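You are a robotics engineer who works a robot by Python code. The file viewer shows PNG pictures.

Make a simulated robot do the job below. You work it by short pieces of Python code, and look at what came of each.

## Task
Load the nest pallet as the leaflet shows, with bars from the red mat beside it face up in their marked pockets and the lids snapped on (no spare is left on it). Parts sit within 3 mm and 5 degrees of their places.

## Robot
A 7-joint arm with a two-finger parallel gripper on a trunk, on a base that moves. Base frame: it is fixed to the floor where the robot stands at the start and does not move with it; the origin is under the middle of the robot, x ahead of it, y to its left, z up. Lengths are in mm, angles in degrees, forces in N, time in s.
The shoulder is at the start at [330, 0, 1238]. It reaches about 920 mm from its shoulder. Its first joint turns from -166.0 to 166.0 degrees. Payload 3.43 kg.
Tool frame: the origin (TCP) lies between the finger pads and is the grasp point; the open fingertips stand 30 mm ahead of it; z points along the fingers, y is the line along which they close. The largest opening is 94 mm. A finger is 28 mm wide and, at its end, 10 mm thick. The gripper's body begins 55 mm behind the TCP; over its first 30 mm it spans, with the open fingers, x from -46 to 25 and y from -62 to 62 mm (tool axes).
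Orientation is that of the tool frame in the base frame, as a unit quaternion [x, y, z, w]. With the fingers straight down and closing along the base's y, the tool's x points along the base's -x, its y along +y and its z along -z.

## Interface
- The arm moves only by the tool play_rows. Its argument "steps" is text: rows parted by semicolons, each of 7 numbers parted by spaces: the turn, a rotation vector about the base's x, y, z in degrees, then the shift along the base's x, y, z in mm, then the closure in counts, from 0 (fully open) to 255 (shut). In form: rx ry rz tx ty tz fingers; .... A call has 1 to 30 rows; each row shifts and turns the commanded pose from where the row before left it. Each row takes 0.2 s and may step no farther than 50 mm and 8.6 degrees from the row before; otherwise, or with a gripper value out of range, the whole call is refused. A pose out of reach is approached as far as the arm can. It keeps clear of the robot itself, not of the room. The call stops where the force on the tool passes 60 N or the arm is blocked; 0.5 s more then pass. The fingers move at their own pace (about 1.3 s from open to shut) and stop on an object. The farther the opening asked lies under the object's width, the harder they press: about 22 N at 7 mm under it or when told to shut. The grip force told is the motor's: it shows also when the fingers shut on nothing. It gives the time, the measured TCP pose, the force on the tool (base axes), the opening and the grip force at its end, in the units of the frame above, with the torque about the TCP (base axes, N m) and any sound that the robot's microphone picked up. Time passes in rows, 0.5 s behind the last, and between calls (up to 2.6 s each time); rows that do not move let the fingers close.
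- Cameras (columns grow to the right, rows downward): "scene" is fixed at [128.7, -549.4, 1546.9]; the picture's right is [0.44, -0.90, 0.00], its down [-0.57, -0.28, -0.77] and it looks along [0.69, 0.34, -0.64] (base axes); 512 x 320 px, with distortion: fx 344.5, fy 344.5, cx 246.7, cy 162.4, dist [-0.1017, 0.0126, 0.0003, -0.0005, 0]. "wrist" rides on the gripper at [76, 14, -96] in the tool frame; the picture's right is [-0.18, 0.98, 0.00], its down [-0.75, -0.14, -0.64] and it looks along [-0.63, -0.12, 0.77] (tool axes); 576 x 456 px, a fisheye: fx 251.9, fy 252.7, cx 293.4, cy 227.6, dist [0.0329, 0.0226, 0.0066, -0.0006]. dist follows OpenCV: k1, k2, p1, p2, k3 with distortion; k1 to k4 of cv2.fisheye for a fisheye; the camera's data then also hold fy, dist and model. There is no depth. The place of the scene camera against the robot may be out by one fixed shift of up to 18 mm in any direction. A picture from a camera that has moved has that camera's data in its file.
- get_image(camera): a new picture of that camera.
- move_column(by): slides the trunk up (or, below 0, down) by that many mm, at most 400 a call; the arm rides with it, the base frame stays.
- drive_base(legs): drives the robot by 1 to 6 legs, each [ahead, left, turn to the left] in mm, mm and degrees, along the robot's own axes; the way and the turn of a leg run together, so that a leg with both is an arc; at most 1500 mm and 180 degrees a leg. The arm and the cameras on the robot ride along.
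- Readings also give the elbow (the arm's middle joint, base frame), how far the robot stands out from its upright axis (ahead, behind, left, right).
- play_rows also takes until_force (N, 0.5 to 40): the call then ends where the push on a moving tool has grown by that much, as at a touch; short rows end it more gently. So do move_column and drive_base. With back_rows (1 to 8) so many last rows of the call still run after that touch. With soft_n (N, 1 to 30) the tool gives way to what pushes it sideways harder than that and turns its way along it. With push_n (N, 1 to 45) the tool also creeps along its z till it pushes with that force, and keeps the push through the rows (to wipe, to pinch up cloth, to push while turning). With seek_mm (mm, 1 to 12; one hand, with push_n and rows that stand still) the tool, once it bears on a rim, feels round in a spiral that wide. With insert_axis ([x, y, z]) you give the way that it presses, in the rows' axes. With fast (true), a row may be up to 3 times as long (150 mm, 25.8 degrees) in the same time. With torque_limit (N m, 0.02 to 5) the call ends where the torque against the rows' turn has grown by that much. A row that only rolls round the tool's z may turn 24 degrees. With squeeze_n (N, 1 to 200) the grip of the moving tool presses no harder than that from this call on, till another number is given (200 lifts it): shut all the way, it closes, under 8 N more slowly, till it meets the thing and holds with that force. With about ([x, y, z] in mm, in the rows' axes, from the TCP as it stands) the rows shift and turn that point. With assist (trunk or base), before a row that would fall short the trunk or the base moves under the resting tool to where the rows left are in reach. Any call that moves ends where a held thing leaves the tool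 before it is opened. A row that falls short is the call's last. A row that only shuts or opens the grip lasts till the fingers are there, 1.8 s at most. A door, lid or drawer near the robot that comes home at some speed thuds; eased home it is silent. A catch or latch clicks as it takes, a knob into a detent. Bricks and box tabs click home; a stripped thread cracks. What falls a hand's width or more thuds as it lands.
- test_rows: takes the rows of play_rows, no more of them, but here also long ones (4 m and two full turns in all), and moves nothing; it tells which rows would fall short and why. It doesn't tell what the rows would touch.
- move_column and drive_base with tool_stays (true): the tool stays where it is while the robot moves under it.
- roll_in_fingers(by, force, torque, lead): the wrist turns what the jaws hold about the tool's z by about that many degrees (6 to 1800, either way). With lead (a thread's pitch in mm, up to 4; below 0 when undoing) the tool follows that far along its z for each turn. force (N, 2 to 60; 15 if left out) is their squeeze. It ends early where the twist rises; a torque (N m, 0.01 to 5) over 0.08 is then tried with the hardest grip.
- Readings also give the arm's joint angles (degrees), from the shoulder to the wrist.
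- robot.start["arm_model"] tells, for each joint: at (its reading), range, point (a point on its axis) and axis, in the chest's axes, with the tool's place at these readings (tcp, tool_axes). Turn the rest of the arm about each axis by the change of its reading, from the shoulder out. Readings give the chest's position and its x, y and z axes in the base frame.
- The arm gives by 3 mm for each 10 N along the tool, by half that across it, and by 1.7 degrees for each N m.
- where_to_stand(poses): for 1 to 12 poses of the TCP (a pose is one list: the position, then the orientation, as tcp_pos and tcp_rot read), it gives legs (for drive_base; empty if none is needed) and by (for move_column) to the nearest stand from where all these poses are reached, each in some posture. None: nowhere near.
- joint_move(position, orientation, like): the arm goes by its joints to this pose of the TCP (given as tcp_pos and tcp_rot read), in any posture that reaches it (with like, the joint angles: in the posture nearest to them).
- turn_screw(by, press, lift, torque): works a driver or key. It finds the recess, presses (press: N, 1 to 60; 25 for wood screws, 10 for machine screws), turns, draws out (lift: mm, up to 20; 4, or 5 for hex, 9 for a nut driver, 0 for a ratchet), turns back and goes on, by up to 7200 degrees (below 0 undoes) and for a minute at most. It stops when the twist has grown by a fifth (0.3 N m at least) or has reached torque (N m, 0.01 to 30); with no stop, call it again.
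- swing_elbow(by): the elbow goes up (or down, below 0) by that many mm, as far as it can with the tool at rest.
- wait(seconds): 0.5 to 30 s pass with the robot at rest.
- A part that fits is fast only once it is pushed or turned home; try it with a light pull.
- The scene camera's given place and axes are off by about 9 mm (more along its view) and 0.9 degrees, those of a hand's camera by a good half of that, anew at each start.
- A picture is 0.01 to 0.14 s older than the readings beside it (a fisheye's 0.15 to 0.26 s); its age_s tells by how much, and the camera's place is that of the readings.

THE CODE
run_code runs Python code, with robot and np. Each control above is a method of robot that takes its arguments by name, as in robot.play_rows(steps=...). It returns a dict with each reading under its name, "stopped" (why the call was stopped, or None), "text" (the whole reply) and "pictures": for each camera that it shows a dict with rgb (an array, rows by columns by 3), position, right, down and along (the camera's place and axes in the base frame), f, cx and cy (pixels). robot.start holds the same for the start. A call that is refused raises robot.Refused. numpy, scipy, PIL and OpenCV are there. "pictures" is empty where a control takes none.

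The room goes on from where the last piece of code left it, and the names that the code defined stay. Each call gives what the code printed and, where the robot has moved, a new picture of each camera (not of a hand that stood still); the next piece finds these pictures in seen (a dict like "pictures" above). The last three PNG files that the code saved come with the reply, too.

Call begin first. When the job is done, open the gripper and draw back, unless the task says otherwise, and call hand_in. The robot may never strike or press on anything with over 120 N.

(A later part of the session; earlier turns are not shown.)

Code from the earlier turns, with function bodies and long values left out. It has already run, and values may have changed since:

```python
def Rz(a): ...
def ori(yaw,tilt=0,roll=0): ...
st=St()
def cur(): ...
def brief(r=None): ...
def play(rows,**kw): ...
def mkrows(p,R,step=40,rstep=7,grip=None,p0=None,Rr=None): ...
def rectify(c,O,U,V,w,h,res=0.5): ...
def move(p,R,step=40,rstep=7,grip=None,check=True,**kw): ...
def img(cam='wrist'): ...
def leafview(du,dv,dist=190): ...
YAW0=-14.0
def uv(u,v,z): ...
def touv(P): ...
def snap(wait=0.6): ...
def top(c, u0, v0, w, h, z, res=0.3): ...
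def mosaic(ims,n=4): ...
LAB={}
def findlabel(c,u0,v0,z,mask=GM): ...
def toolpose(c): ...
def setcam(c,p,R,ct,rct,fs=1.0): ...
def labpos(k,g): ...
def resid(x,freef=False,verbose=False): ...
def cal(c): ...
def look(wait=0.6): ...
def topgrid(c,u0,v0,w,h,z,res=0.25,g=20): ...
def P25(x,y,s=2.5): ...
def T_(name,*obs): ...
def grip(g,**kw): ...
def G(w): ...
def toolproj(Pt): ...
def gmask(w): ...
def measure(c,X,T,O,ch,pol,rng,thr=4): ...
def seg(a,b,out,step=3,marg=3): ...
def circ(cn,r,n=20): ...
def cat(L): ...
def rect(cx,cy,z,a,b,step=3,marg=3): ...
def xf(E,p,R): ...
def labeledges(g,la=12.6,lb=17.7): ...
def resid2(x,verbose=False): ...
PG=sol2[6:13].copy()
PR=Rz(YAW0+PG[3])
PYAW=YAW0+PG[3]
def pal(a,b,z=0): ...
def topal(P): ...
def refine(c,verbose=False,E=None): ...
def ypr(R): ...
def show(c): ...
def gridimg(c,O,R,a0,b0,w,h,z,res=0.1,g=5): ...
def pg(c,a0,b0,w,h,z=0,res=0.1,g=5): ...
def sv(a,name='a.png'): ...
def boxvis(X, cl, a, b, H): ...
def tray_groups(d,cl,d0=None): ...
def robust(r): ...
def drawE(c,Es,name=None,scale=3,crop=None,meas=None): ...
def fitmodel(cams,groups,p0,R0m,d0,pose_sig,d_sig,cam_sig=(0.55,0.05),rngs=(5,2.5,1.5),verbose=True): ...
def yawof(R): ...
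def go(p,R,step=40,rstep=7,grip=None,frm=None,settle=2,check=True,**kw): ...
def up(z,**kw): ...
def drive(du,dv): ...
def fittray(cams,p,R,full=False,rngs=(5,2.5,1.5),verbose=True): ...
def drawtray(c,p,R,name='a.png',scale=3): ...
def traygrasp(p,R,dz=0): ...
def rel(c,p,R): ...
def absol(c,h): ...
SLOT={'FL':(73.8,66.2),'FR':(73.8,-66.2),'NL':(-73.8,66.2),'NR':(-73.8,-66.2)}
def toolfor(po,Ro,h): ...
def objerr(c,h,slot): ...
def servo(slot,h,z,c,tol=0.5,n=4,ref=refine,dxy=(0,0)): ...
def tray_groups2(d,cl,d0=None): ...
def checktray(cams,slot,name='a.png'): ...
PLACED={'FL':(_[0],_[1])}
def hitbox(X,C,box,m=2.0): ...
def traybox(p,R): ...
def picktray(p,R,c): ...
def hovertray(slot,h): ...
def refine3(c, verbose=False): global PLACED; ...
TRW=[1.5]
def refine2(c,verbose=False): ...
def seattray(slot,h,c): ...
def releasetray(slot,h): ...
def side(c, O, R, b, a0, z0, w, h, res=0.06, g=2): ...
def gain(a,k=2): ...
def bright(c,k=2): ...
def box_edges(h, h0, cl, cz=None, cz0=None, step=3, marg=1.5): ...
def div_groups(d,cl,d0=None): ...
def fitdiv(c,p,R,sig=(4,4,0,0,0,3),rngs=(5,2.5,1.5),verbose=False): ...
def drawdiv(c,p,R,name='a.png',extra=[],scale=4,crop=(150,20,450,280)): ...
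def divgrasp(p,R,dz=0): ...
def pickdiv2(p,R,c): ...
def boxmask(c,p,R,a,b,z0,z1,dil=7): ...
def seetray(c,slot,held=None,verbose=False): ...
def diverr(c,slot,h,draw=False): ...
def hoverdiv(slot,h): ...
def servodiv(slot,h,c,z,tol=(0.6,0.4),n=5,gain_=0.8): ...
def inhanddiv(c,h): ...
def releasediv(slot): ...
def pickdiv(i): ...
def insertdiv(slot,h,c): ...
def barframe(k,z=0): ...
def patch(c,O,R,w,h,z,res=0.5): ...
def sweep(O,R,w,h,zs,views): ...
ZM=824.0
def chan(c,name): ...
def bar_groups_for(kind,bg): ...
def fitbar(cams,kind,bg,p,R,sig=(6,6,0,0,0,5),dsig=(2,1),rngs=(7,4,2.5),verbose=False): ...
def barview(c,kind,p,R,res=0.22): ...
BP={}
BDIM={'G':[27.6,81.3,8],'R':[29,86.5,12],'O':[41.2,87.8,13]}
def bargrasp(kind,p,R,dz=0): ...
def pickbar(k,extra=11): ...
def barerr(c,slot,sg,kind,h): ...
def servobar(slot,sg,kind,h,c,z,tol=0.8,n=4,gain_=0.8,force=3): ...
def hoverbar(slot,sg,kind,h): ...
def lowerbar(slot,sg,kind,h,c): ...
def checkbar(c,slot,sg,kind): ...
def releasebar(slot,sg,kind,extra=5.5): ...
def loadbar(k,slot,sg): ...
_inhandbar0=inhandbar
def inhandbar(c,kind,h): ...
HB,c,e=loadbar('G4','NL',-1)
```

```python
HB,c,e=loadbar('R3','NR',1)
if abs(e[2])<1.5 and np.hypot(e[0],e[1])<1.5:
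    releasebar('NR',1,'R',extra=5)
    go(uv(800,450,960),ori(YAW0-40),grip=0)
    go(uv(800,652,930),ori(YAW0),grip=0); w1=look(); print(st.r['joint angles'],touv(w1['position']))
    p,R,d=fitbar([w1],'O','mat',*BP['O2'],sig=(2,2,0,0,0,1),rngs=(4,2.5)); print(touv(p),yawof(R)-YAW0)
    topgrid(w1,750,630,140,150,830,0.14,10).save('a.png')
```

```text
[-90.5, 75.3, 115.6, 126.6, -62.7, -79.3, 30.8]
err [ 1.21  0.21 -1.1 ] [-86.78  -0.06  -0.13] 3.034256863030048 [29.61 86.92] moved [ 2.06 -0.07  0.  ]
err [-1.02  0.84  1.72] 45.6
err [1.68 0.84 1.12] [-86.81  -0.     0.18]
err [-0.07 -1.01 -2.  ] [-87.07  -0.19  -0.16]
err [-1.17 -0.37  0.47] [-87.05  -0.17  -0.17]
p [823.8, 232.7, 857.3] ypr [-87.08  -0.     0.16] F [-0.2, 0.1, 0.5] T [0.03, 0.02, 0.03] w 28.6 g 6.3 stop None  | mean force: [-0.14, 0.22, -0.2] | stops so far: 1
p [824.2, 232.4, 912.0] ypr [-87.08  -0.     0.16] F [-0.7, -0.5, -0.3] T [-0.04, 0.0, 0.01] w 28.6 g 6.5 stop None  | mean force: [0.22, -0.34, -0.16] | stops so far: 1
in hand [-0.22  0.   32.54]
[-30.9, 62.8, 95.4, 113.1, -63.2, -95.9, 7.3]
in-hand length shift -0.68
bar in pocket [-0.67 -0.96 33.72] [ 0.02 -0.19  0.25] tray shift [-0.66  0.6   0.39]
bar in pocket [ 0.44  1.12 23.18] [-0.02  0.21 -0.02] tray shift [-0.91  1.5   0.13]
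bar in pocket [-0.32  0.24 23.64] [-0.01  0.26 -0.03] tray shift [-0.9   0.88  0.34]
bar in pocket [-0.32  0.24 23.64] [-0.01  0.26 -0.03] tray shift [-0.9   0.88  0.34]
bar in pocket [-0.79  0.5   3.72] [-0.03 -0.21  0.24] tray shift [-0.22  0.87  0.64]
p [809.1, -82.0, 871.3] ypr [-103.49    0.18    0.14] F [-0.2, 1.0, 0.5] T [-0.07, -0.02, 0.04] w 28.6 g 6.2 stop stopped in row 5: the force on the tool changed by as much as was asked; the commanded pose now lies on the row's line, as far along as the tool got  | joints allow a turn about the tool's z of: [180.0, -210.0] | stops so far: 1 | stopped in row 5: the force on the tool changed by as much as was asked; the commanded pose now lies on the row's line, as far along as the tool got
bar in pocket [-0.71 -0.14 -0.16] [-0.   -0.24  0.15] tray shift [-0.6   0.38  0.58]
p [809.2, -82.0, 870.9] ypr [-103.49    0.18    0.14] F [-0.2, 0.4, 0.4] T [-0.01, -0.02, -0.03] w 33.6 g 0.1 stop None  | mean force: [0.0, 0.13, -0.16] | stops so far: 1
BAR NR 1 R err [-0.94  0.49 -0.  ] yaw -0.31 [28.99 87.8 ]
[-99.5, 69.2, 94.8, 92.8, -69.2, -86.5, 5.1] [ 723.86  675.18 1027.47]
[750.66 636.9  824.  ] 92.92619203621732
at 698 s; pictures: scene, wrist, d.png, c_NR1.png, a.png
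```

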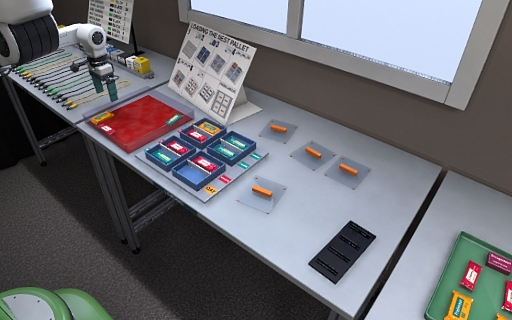

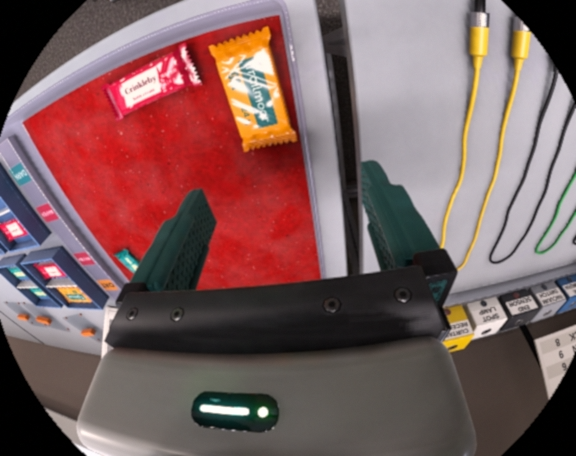

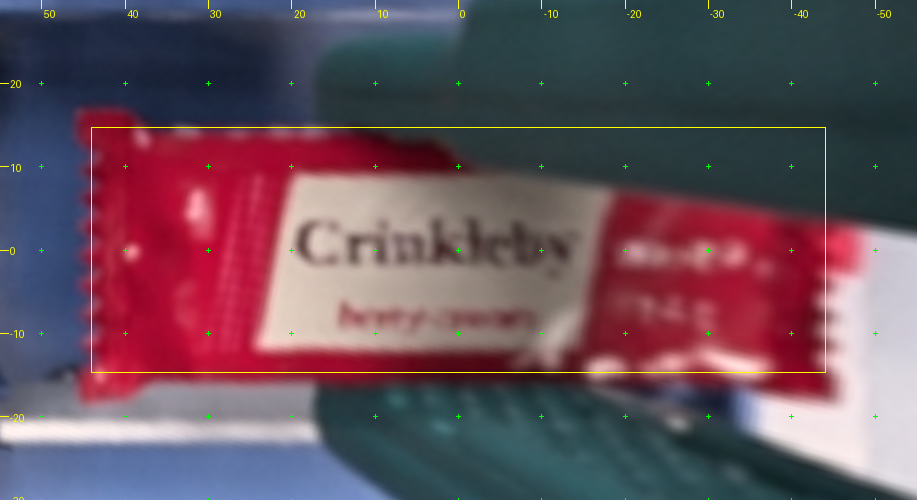

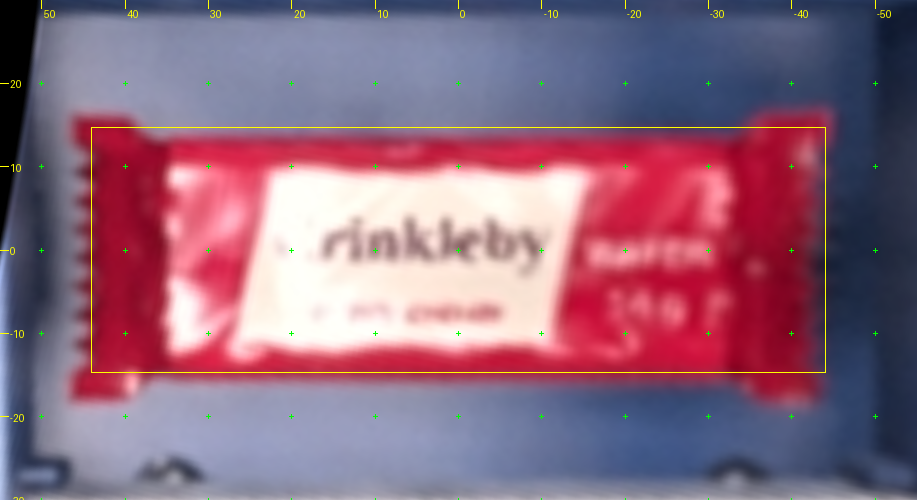

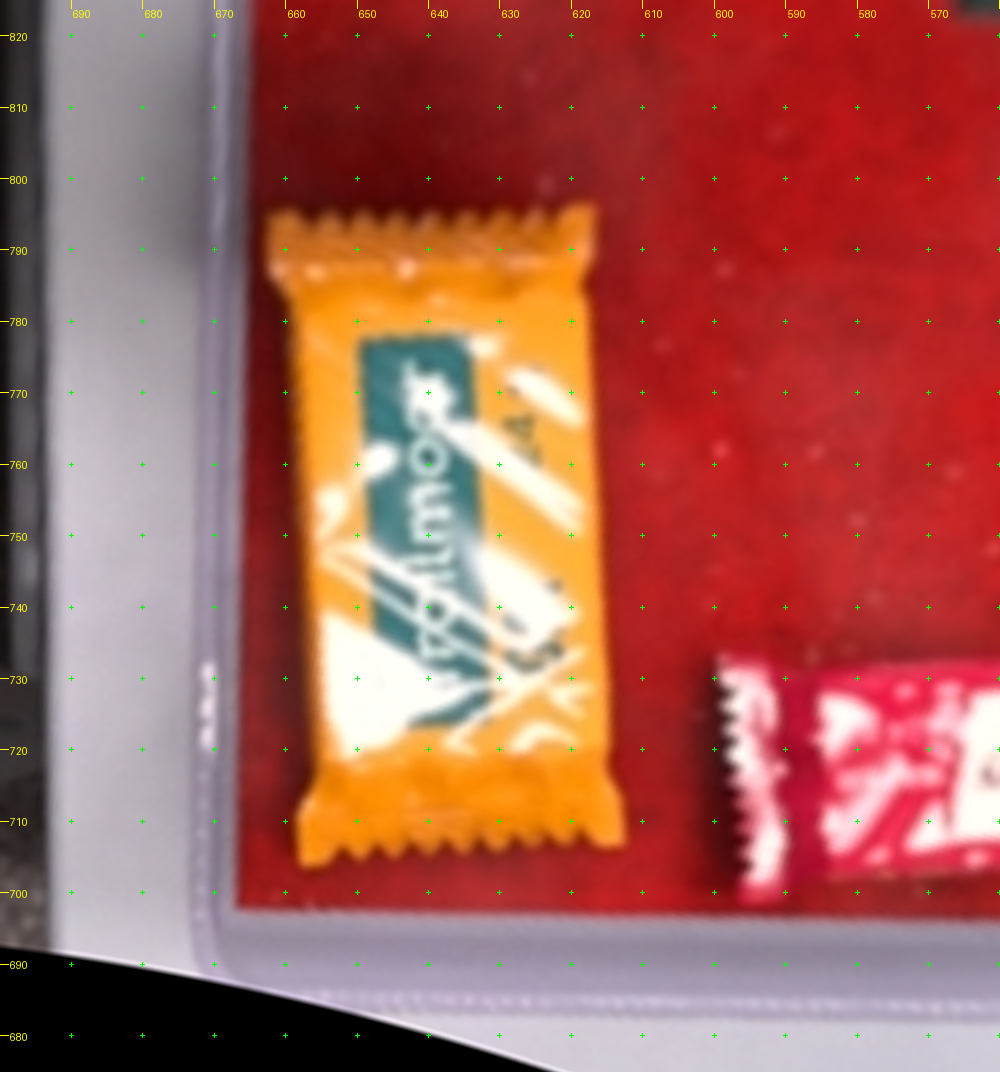

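```python
pO=p.copy()
go(pO+[0,0,75],ori(YAW0+3),grip=255,step=20,settle=5); 
go(pO+[0,0,50],ori(YAW0+3),step=8); c=look(); print(touv(c['tp']),c['w'])
r=play([[0,0,0,0,0,-1,255]]*10,until_force=2.5); brief()
rows=[[0]*6+[255]]*2+[[0,0,0]+list(uv(4,-0.6,0))+[255]]*9+[[0,0,0]+list(uv(0.5,-4,0))+[255]]*5
r=play(rows,push_n=3); brief(); print(touv(r['tcp_pos']))
play([[0,0,0,0,0,5,255]]*2+[[0,0,0,0,0,15,255]]*3)
go(uv(820,612,935),ori(YAW0),grip=0,settle=5); w2=look()
topgrid(w2,770,610,160,190,830,0.17,10).save('a.png')
```

```text
[748.88 646.25 890.75] 33.7
p [885.1, 444.8, 893.4] ypr [-10.69  -0.45   3.84] F [0.6, 2.0, 4.6] T [0.17, -0.03, 0.0] w 25.0 g 1.5 stop stopped in row 2: the force on the tool changed by as much as was asked; the commanded pose now lies on the row's line, as far along as the tool got  | joints allow a turn about the tool's z of: [180.0, -200.0] | stops so far: 1 | stopped in row 2: the force on the tool changed by as much as was asked; the commanded pose now lies on the row's line, as far along as the tool got
p [914.7, 409.9, 886.4] ypr [-10.81  -0.51   3.16] F [-0.2, 0.8, 0.3] T [0.03, -0.02, 0.02] w 0.0 g 6.3 stop None  | joints allow a turn about the tool's z of: [180.0, -200.0] | stops so far: 1
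[788.37 619.01 886.4 ]
at 712 s; pictures: scene, wrist, a.png
```

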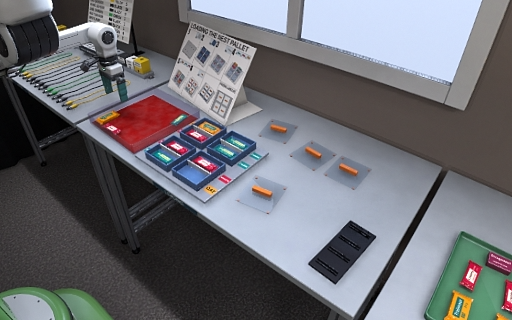

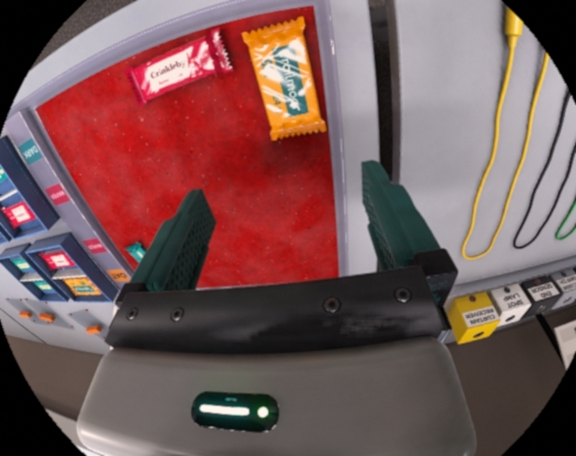

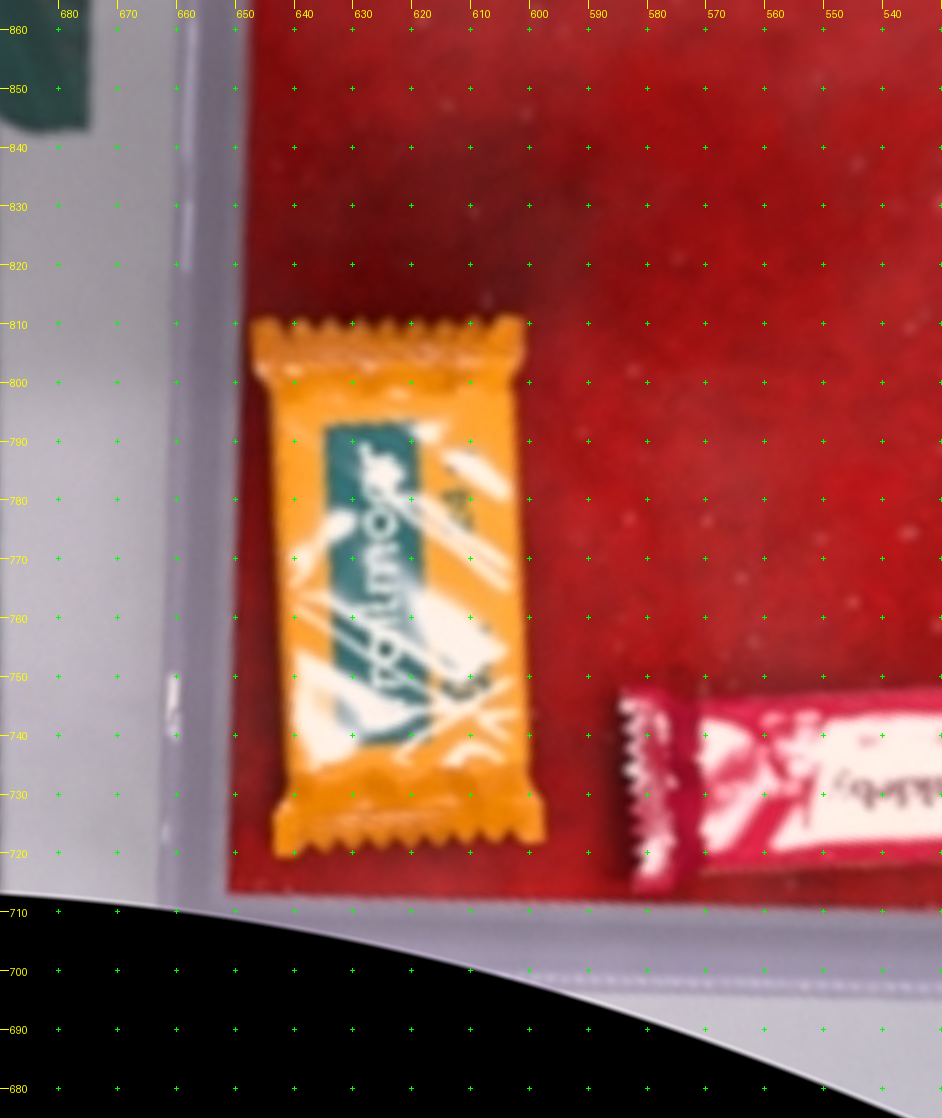

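```python
go(uv(880,420,1030),ori(YAW0),grip=0); w3=look()
for k in LAB:
    P=touv(labpos(k,PG)); f=findlabel(w3,P[0],P[1],PG[2])
    if f: print(k,f[1]-P)
topgrid(w3,860,450,480,360,824,0.35,20).save('a.png')
```

```text
L0 [-0.5  -0.62  0.  ]
L1 [-0.5 -0.5  0. ]
L2 [-0.37  0.    0.  ]
L3 [-0.5 -0.   0. ]
at 714 s; pictures: scene, wrist, a.png
```

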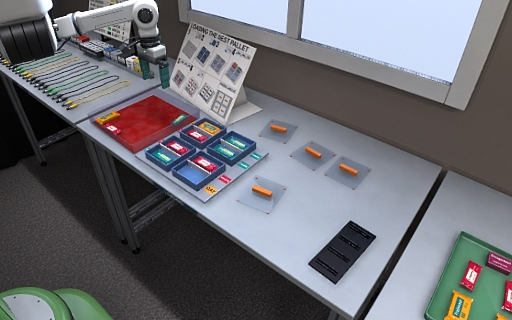

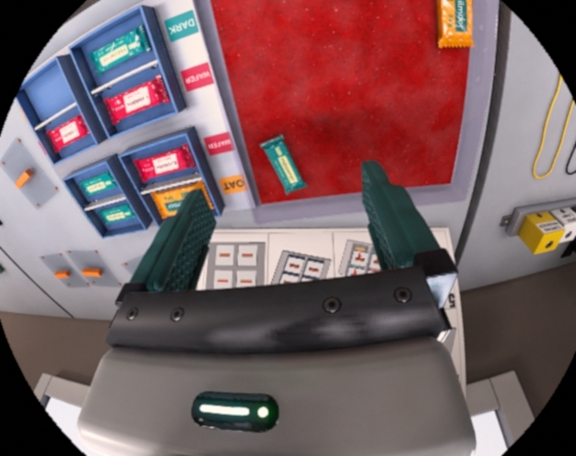

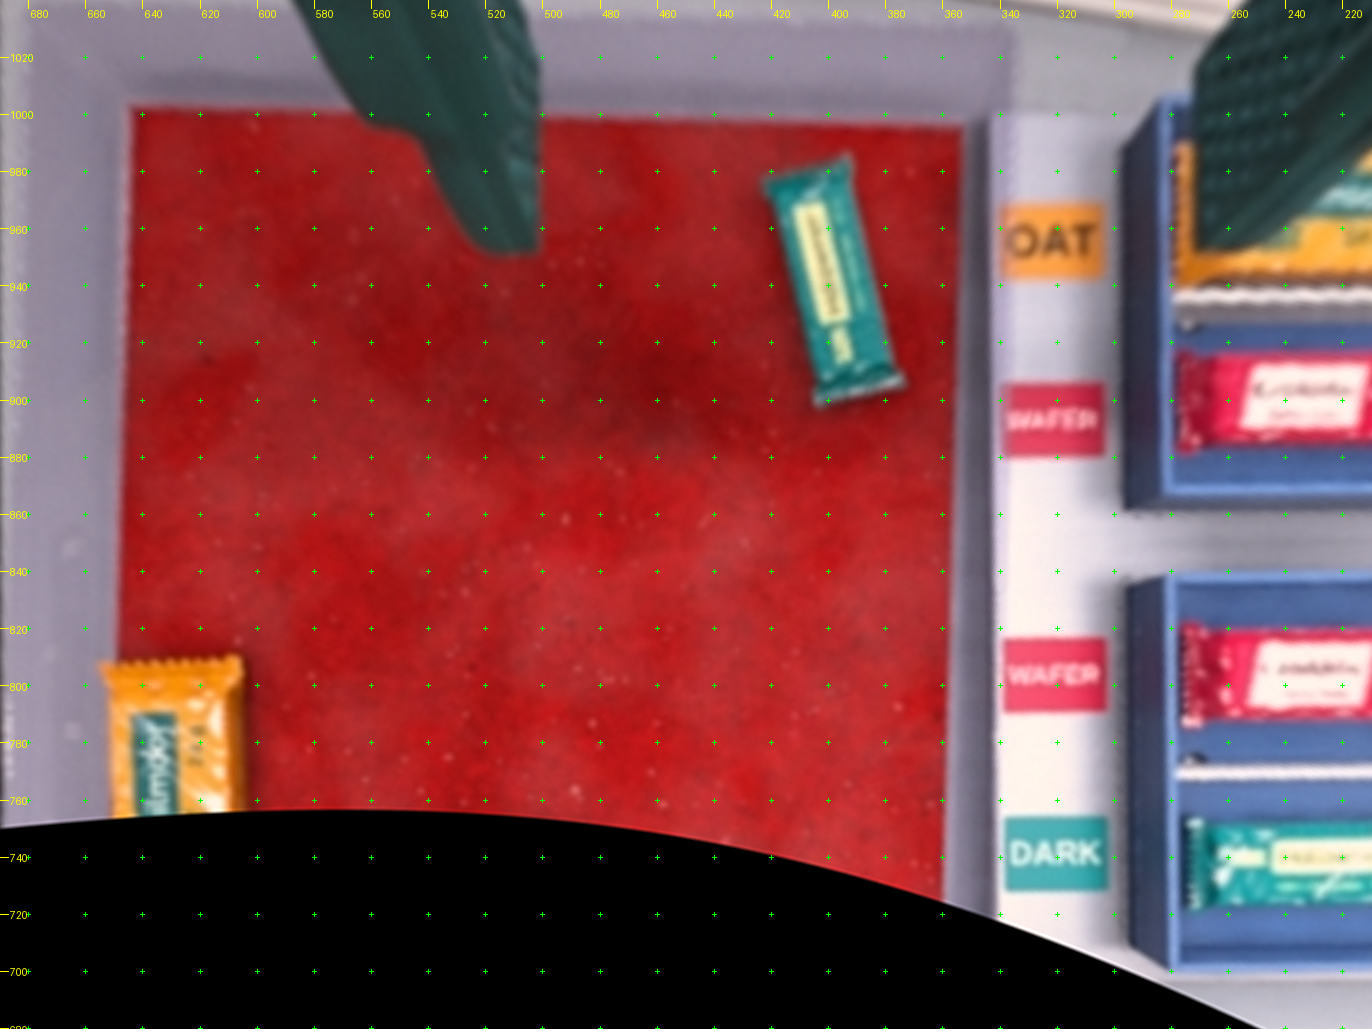

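```python
pO,RO2,d=fitbar([w2],'O','mat',uv(766,622,ZM),Rz(YAW0+92.5),sig=(2,2,0,0,0,1),rngs=(4,2.5)); print(touv(pO),yawof(RO2)-YAW0)
go(pO+[0,0,110],ori(YAW0+3))
grip(255,squeeze_n=200); st.r=robot.wait(seconds=1.0); brief(); assert st.r['gripper_width']<1
go(pO+[0,0,75],ori(YAW0+3),step=12); c=look(); print(touv(c['tp']))
go(pO+[0,0,50],ori(YAW0+3),step=5,frm=c,until_force=3); c=look(); print(touv(c['tp']),c['w'])
r=play([[0,0,0,0,0,-1,255]]*10,until_force=2.5); brief(); c=look(); print(touv(c['tp']))
```

```text
[765.99 622.05 824.  ] 92.42909414112917
p [897.8, 419.9, 932.9] ypr [-10.78   0.1   -0.12] F [-0.7, 0.4, 1.0] T [0.0, -0.03, -0.01] w 0.2 g 15.9 stop None  | mean force: [0.08, 0.22, -0.05] | stops so far: 1
[765.85 621.29 901.55]
[766.59 621.8  872.53] 0.2
p [895.3, 418.2, 869.4] ypr [-10.78  -0.23   0.02] F [-0.2, 0.8, 1.7] T [-0.02, 0.04, -0.04] w 0.2 g 15.7 stop stopped in row 6: the force on the tool changed by as much as was asked; the commanded pose now lies on the row's line, as far along as the tool got  | joints allow a turn about the tool's z of: [180.0, -200.0] | stops so far: 1 | stopped in row 6: the force on the tool changed by as much as was asked; the commanded pose now lies on the row's line, as far along as the tool got
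[765.7  622.71 869.94]
at 726 s; pictures: scene, wrist
```

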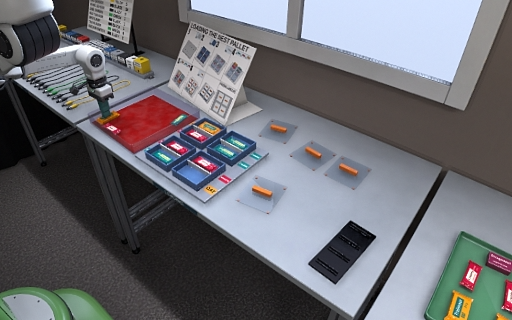

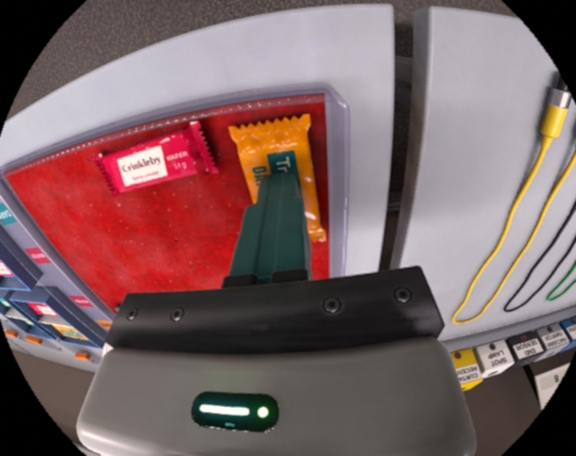

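```python
rows=[[0]*6+[255]]*2+[[0,0,0]+list(uv(1.5,-1.5,0))+[255]]*8
r=play(rows,push_n=2.5); brief(); print(touv(r['tcp_pos']))
play([[0,0,0,0,0,5,255]]*2+[[0,0,0,0,0,15,255]]*3)
go(uv(830,630,935),ori(YAW0),grip=0,settle=5); w2=look()
topgrid(w2,780,610,160,190,830,0.17,10).save('a.png')
```

```text
p [900.7, 404.4, 869.5] ypr [-10.78  -0.23   0.02] F [-0.4, 1.0, 3.3] T [0.06, 0.06, 0.0] w 0.2 g 15.9 stop None  | joints allow a turn about the tool's z of: [180.0, -200.0] | stops so far: 1
[776.11 610.29 869.5 ]
at 732 s; pictures: scene, wrist, a.png
```

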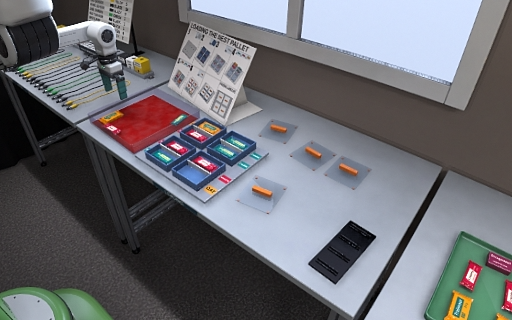

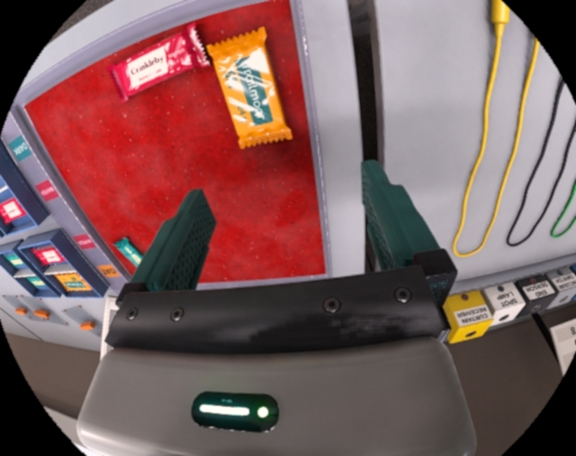

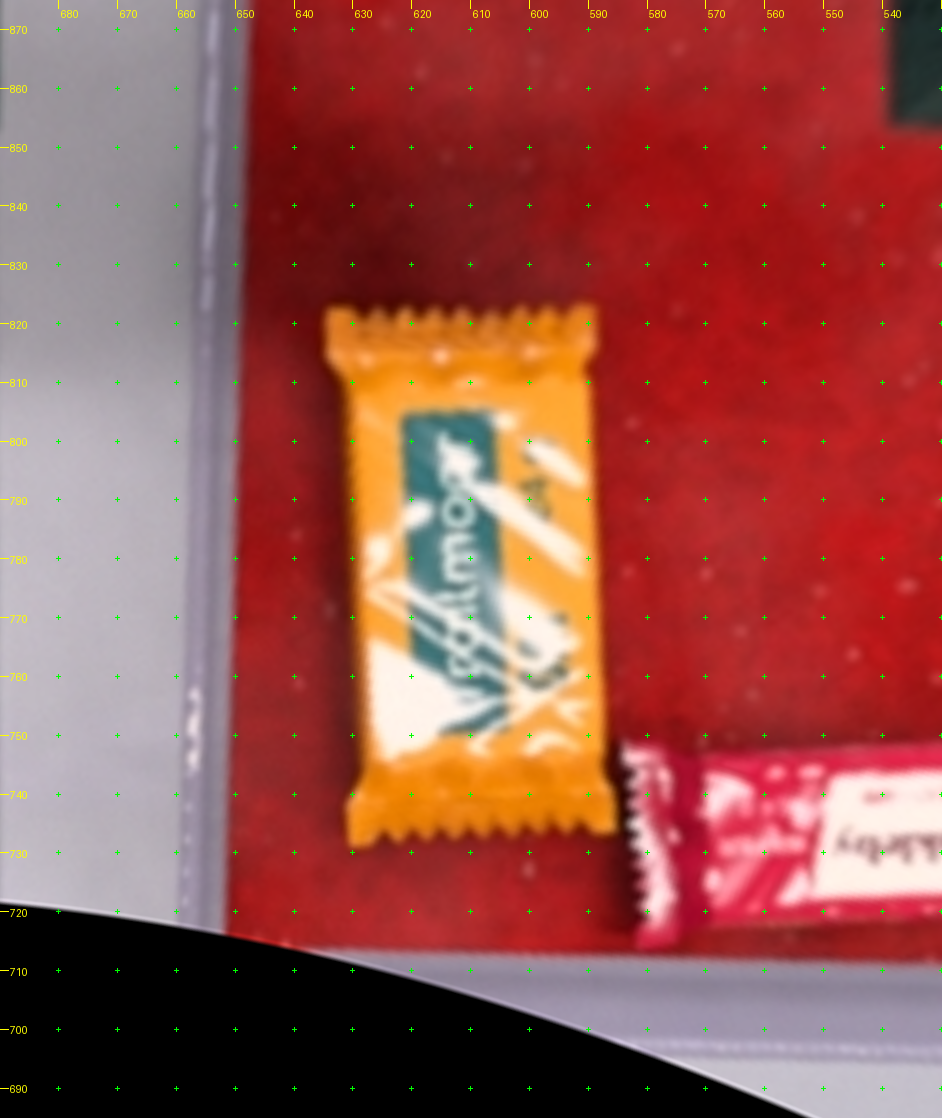

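```python
p,R,d=fitbar([w2],'O','mat',uv(777.5,609.5,ZM),Rz(YAW0+92.3),sig=(2,2,0,0,0,1),rngs=(4,2.5)); print(touv(p),yawof(R)-YAW0); BP['O2']=(p,R)
def pickbar(k,extra=11):
    kind=k[0]; p,R=BP[k]; W=BDIM[kind][0]
    go(*bargrasp(kind,p,R,85),grip=G(W+24))
    go(*bargrasp(kind,p,R,55),step=15); c=look(); print(st.r['joint angles'])
    p,R,d=fitbar([c],kind,'mat',p,R,sig=(2,2,0,0,0,1),rngs=(4,2.5)); print('err',bargrasp(kind,p,R,55)[0]-c['tp'],ypr(c['tR']),yawof(R),d,'moved',p-BP[k][0])
    ims=[barview(c,kind,p,R)]
    grip(G(W+extra)); st.r=robot.wait(seconds=0.8); assert abs(st.r['gripper_width']-W-extra)<1.5
    go(*bargrasp(kind,p,R,40),step=6,frm=c,until_force=3); c=look(); print('err',bargrasp(kind,p,R,40)[0]-c['tp'],c['w'])
    go(*bargrasp(kind,p,R,15),step=6,frm=c,until_force=3,check=False); c=look()
    e=bargrasp(kind,p,R,15)[0]-c['tp']; print('err',e,ypr(c['tR'])); ims.append(barview(c,kind,p,R))
    tp,tR=bargrasp(kind,p,R,0)
    for i in range(3):
        rows=mkrows(tp,tR,3,7,None,c['tp'],c['tR']); r=play(rows+[[0]*6+[st.grip]],until_force=3)
        if r['stopped']: brief()
        c=look(); e=tp-c['tp']; print('err',e,ypr(c['tR']))
        if abs(e[2])<1.0 and abs(e@R[:,0])<1.5 and abs(e@R[:,1])<2.5: break
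    ims.append(barview(c,kind,p,R))
    h=rel(c,p,R)
    grip(255,squeeze_n=8); st.r=robot.wait(seconds=1.0); brief()
    assert W-8<st.r['gripper_width']<W+2
    play([[0,0,0,0,0,4,255]]*2+[[0,0,0,0,0,12,255]]*4); c=look(); brief()
    h=(np.array([h[0][0],0,h[0][2]]),ori(-90).T); print('in hand',h[0])
    ims.append(barview(c,kind,*absol(c,h))); sv(mosaic(ims,2),'b.png')
    return h,c
HB,c=pickbar('O2',extra=9); up(940)
c=hoverbar('NR',-1,'O',HB); HB=inhandbar(c,'O',HB); sv(barview(c,'O',*absol(c,HB),res=0.12),'d.png')
c,e=servobar('NR',-1,'O',HB,c,22)
c,e=servobar('NR',-1,'O',HB,c,16.5,tol=0.6,n=5,force=2.5)
```

```text
[777.73 609.16 824.  ] 92.41882604938834
[-103.4, 68.2, 99.5, 102.6, -66.6, -85.8, -4.1]
err [ 2.52  1.57 -0.23] [-11.6   -0.27  -0.01] 78.40266685683791 [41.22 88.39] moved [1.15 1.39 0.  ]
err [ 0.18  1.14 -1.64] 49.9
err [ 0.56  0.89 -0.76] [-11.56  -0.22  -0.08]
err [-0.81 -1.28 -1.17] [-11.53   0.21   0.33]
err [ 1.04 -1.08 -0.15] [-11.52  -0.23  -0.02]
p [903.0, 403.1, 859.9] ypr [-11.48  -0.11   0.01] F [0.2, 0.1, 0.0] T [-0.01, 0.01, 0.0] w 39.5 g 6.0 stop None  | mean force: [0.02, -0.07, 0.05] | stops so far: 1
p [902.5, 401.2, 915.4] ypr [-11.48  -0.11   0.01] F [-0.6, 0.0, -1.0] T [-0.01, 0.04, -0.01] w 39.5 g 6.8 stop None  | mean force: [-0.04, 0.09, 0.01] | stops so far: 1
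in hand [-1.09  0.   35.66]
[-30.7, 62.7, 99.8, 123.5, -61.9, -97.3, -3.6]
in-hand length shift 1.20
bar in pocket [ 1.2  -0.84 35.99] [-0.33 -0.05 -0.05] tray shift [-0.19  0.44  0.65]
bar in pocket [ 0.88  0.23 21.02] [-0.02  0.42 -0.1 ] tray shift [-0.68  0.42 -0.02]
bar in pocket [ 0.23 -0.42 21.68] [-0.02  0.43 -0.1 ] tray shift [-0.7   0.55  0.5 ]
bar in pocket [ 0.23 -0.42 21.68] [-0.02  0.43 -0.1 ] tray shift [-0.7   0.55  0.5 ]
p [751.6, -67.6, 891.3] ypr [-103.33    0.39   -0.13] F [-0.6, 0.9, -0.4] T [0.01, 0.04, -0.02] w 39.5 g 7.2 stop stopped in row 3: the force on the tool changed by as much as was asked; the commanded pose now lies on the row's line, as far along as the tool got  | joints allow a turn about the tool's z of: [200.0, -190.0] | stops so far: 1 | stopped in row 3: the force on the tool changed by as much as was asked; the commanded pose now lies on the row's line, as far along as the tool got
bar in pocket [ 0.48  1.14 16.56] [0.03 0.1  0.22] tray shift [-0.37  1.14  0.64]
bar in pocket [ 0.65 -0.   16.58] [-0.06  0.08  0.25] tray shift [-0.46  0.71  0.23]
bar in pocket [ 0.08  0.17 16.68] [-0.01 -0.24 -0.12] tray shift [-0.97  0.41  0.9 ]
at 763 s; pictures: scene, wrist, b.png, d.png
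```

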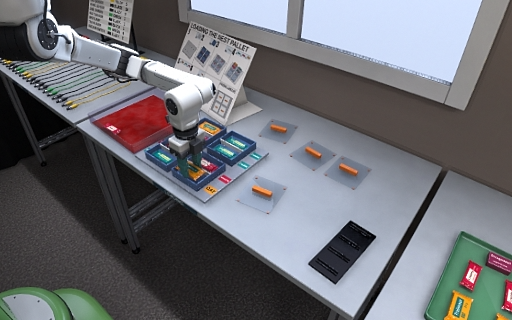

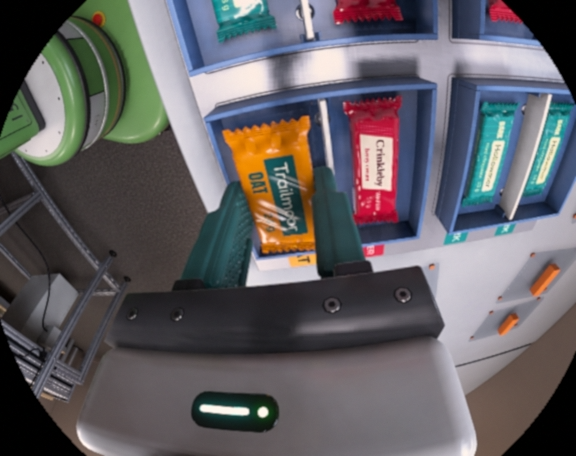

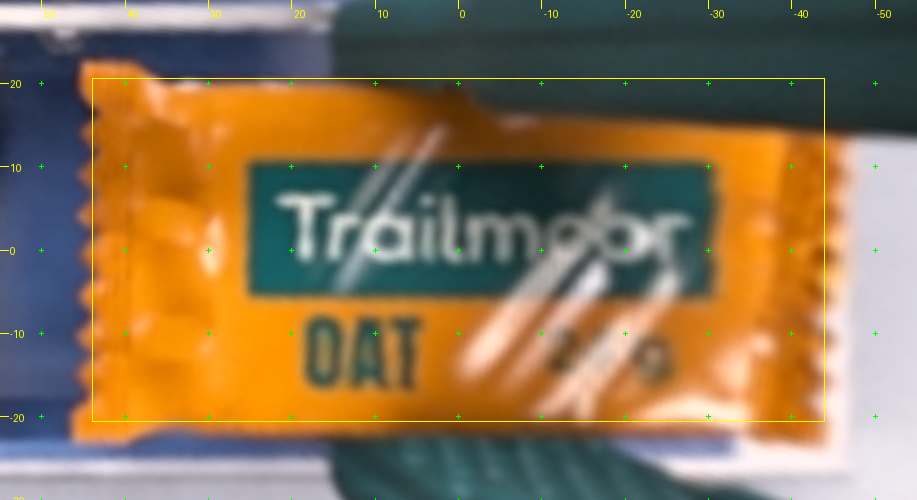

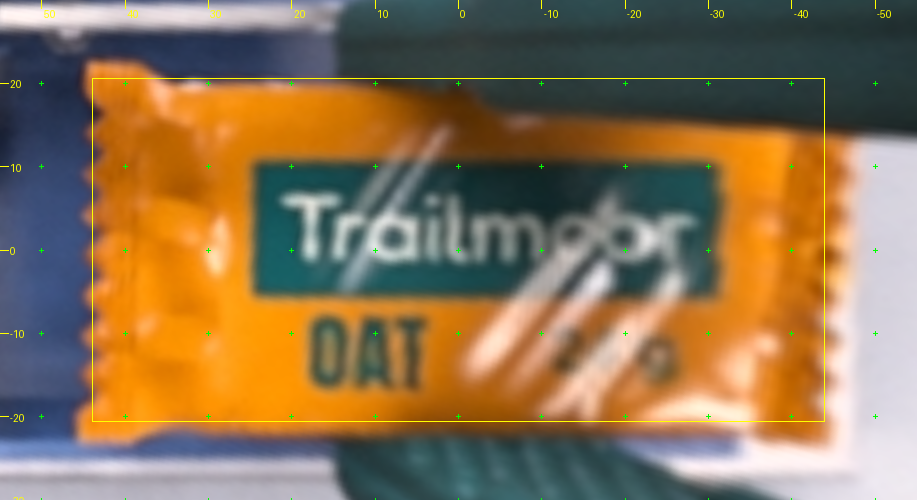

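```python
releasebar('NR',-1,'O',extra=6)
grip(0,squeeze_n=200)
SV=[]
for a,b,z,y in [(140,20,150,0),(0,20,150,0),(60,-50,170,-90),(-80,-50,170,-90),(-20,-150,150,-90)]:
    go(pal(a,b,z),ori(PYAW+y)); c=look(); SV.append(c)
KIND={('FL',1):'O',('FL',-1):'R',('FR',1):'G',('FR',-1):'G',('NL',1):'R',('NL',-1):'G',('NR',1):'R',('NR',-1):'O'}
TRW[0]=50
SVr=[refine2(c,True) for c in SV]
for slot in SLOT:
    cams=[c for c in SVr if np.linalg.norm((c['position']-PLACED[slot][0])[:2])<190]
    PLACED[slot]=checktray(cams,slot,None)
for (slot,sg),kind in KIND.items():
    P=pal(SLOT[slot][0]+sg*30.4,SLOT[slot][1],6.0)
    out=[]
    for c in SVr:
        if np.linalg.norm((c['position']-P)[:2])<110:
            p,R,d=fitbar([c],kind,'tray',P,PR,sig=(3,3,0,0,0,4),rngs=(5,3,2)); out.append(np.r_[((p-P)@PR)[:2],yawof(R)-PYAW])
    print(slot,sg,kind,out,'mean',np.mean(out,0))
sv(np.vstack([pg(SVr[0],74,0,330,150,12,0.25,10),pg(SVr[1],-74,0,330,150,12,0.25,10)]),'a.png')
```

```text
p [750.7, -69.0, 892.5] ypr [-103.49   -0.05    0.25] F [0.9, -0.5, 1.6] T [0.02, 0.03, -0.01] w 45.4 g 0.0 stop None  | mean force: [0.53, 0.19, 0.75] | stops so far: 1
BAR NR -1 O err [ 0.9  -0.11 -0.  ] yaw 0.08 [41.05 88.18]
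refine n 49 564 dx [-0.36 -0.26  0.11 -0.    0.01  0.01] med 0.37
refine n 80 975 dx [ 0.96  0.75 -0.55  0.   -0.04  0.03] med 0.52
refine n 34 645 dx [ 0.69 -0.76  0.34 -0.03 -0.03  0.  ] med 0.42
refine n 39 776 dx [ 0.76 -0.23 -0.34 -0.   -0.02  0.  ] med 0.54
refine n 76 360 dx [-0.43 -0.49 -0.31 -0.02 -0.03 -0.06] med 0.48
fit n [[101, 89, 59], [108, 67, 4, 34], [76, 36, 23], [61, 9, 9, 14], [0, 0, 0, 0]] med px 0.20 sd [0.03 0.04 0.06 0.11 0.06 0.03]
FL [0.06 0.29 1.21] [-0.    0.32  0.  ]
fit n [[109, 100, 67, 39], [77, 37, 32, 71], [85, 87, 89, 39], [89, 59, 60, 63], [87, 58, 39]] med px 0.24 sd [0.02 0.04 0.05 0.05 0.05 0.03]
FR [ 0.98 -0.22  1.55] [0.09 0.1  0.13]
fit n [[0, 0, 0, 0], [97, 87, 58], [93, 27, 31, 26], [78, 39, 41], [0, 0, 0, 0]] med px 0.18 sd [0.03 0.04 0.06 0.1  0.06 0.04]
NL [-0.37 -0.37  1.43] [ 0.01 -0.2  -0.07]
fit n [[11, 0, 0, 3], [138, 97, 91, 38], [78, 44, 25, 72], [98, 89, 76, 39], [104, 84, 81]] med px 0.20 sd [0.02 0.03 0.05 0.05 0.06 0.03]
NR [-0.4   0.64  1.22] [ 0.2  -0.29  0.16]
FL 1 O [array([0.34, 0.79, 0.  ]), array([ 1.55,  1.77, -2.32])] mean [ 0.95  1.28 -1.16]
FL -1 R [array([ 0.24,  1.26, -0.32]), array([ 0.96,  2.35, -0.45]), array([2.6 , 0.55, 1.55])] mean [1.27 1.39 0.26]
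FR 1 G [array([-1.94,  0.85,  0.32]), array([-1.26,  1.32,  0.75])] mean [-1.6   1.09  0.53]
FR -1 G [array([ 1.21, -0.61, -0.09]), array([2.64, 0.45, 0.01])] mean [ 1.93 -0.08 -0.04]
NL 1 R [array([ 0.21, -0.32, -0.36]), array([ 0.13,  0.38, -0.75])] mean [ 0.17  0.03 -0.56]
NL -1 G [array([-2.39,  0.24,  0.34]), array([-1.75,  0.62,  0.47])] mean [-2.07  0.43  0.4 ]
NR 1 R [array([-1.11,  1.26, -0.14]), array([-2.24,  3.46, -0.02])] mean [-1.67  2.36 -0.08]
NR -1 O [array([-0.48,  0.78,  0.39]), array([-1.64,  1.66,  0.29])] mean [-1.06  1.22  0.34]
at 783 s; pictures: scene, wrist, c_NR-1.png, a.png
```

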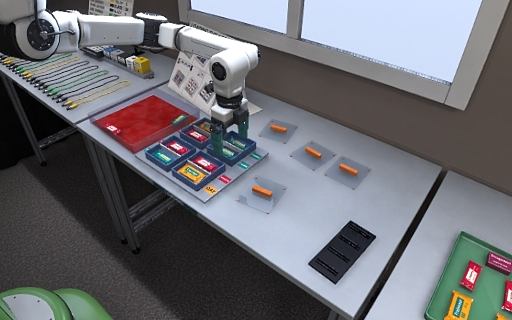

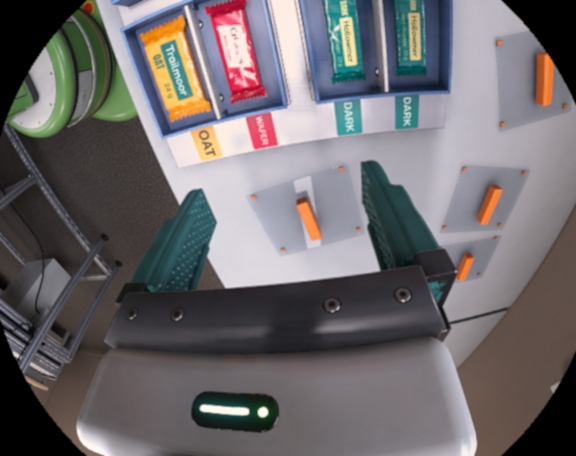

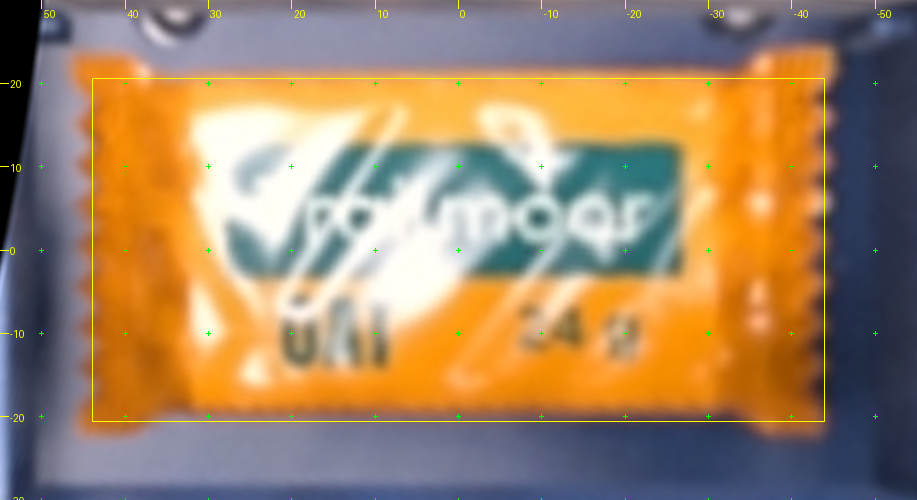

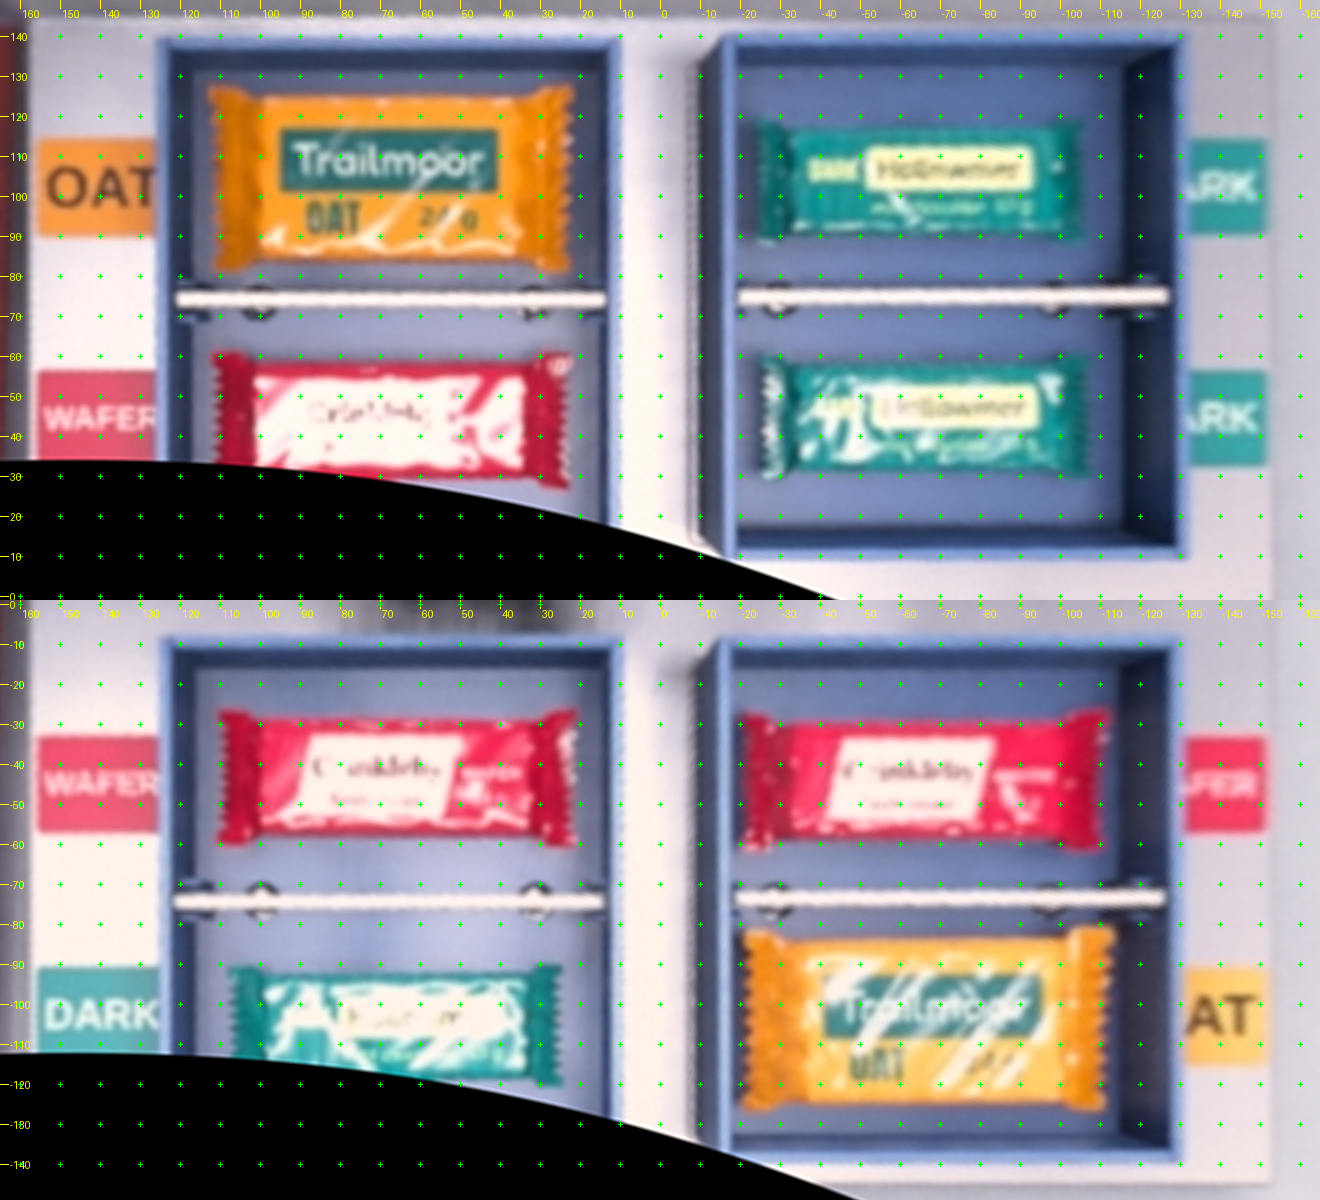

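```python
go(uv(850,400,980),ori(YAW0-30),grip=G(30))
go(uv(858,654,930),ori(YAW0-1.5)); st.r=robot.wait(seconds=0.5); assert abs(st.r['gripper_width']-30)<2
go(uv(858,654,900),ori(YAW0-1.5),step=8,until_force=3); c=look()
topgrid(c,858,654,80,140,860,0.15,10).save('a.png'); print(touv(c['tp']))
```

```text
[859.44 654.53 901.09]
at 791 s; pictures: scene, wrist, a.png
```

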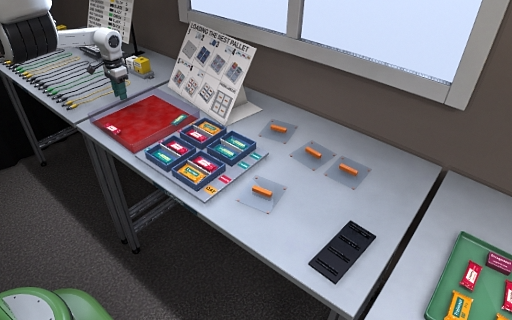

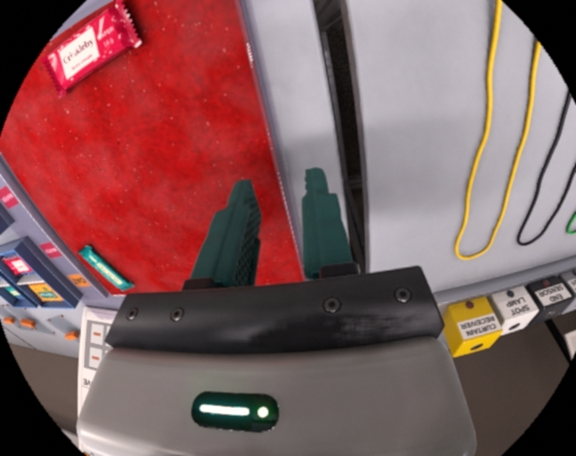

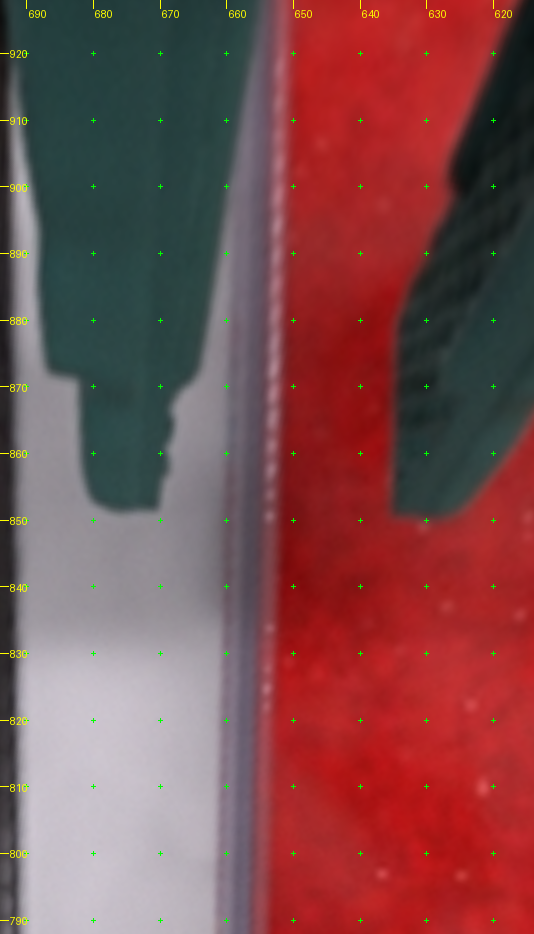

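```python
go(uv(858,653.2,873),ori(YAW0-1.5),step=5,frm=c,until_force=3)
grip(255); st.r=robot.wait(seconds=0.6); brief()
assert 0.8<st.r['gripper_width']<6
r=play([[0,0,0.06]+list(uv(-1.49,1.65,0))+[255]]*10+[[0]*6+[255]],until_force=12); brief()
grip(G(24)); st.r=robot.wait(seconds=0.6); brief()
r=play([[0,0,0,0,0,6,st.grip]]*6,until_force=4); brief()
go(uv(850,520,1040),ori(YAW0),grip=0); w3=look()
topgrid(w3,840,500,400,360,824,0.35,20).save('a.png')
```

```text
p [988.8, 427.2, 871.5] ypr [-15.51  -0.24  -0.08] F [-0.3, -0.3, -0.6] T [0.1, -0.03, 0.05] w 2.8 g 21.6 stop None  | mean force: [-0.68, -0.04, 0.31] | stops so far: 1
p [980.5, 448.7, 871.8] ypr [-15.06  -0.24  -0.08] F [1.1, -0.2, -0.4] T [0.04, -0.05, 0.04] w 2.8 g 21.6 stop None  | joints allow a turn about the tool's z of: [160.0, -210.0] | stops so far: 1
p [980.0, 448.5, 871.8] ypr [-15.06  -0.24  -0.08] F [-0.4, -0.6, -0.7] T [0.01, -0.02, 0.01] w 23.8 g 0.0 stop None  | mean force: [0.03, 0.18, 0.32] | stops so far: 1
p [978.9, 447.4, 909.3] ypr [-15.06  -0.23   0.03] F [-0.8, -0.4, -0.5] T [0.01, 0.01, -0.01] w 23.8 g 0.1 stop None  | joints allow a turn about the tool's z of: [160.0, -210.0] | stops so far: 1
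at 802 s; pictures: scene, wrist, a.png
```

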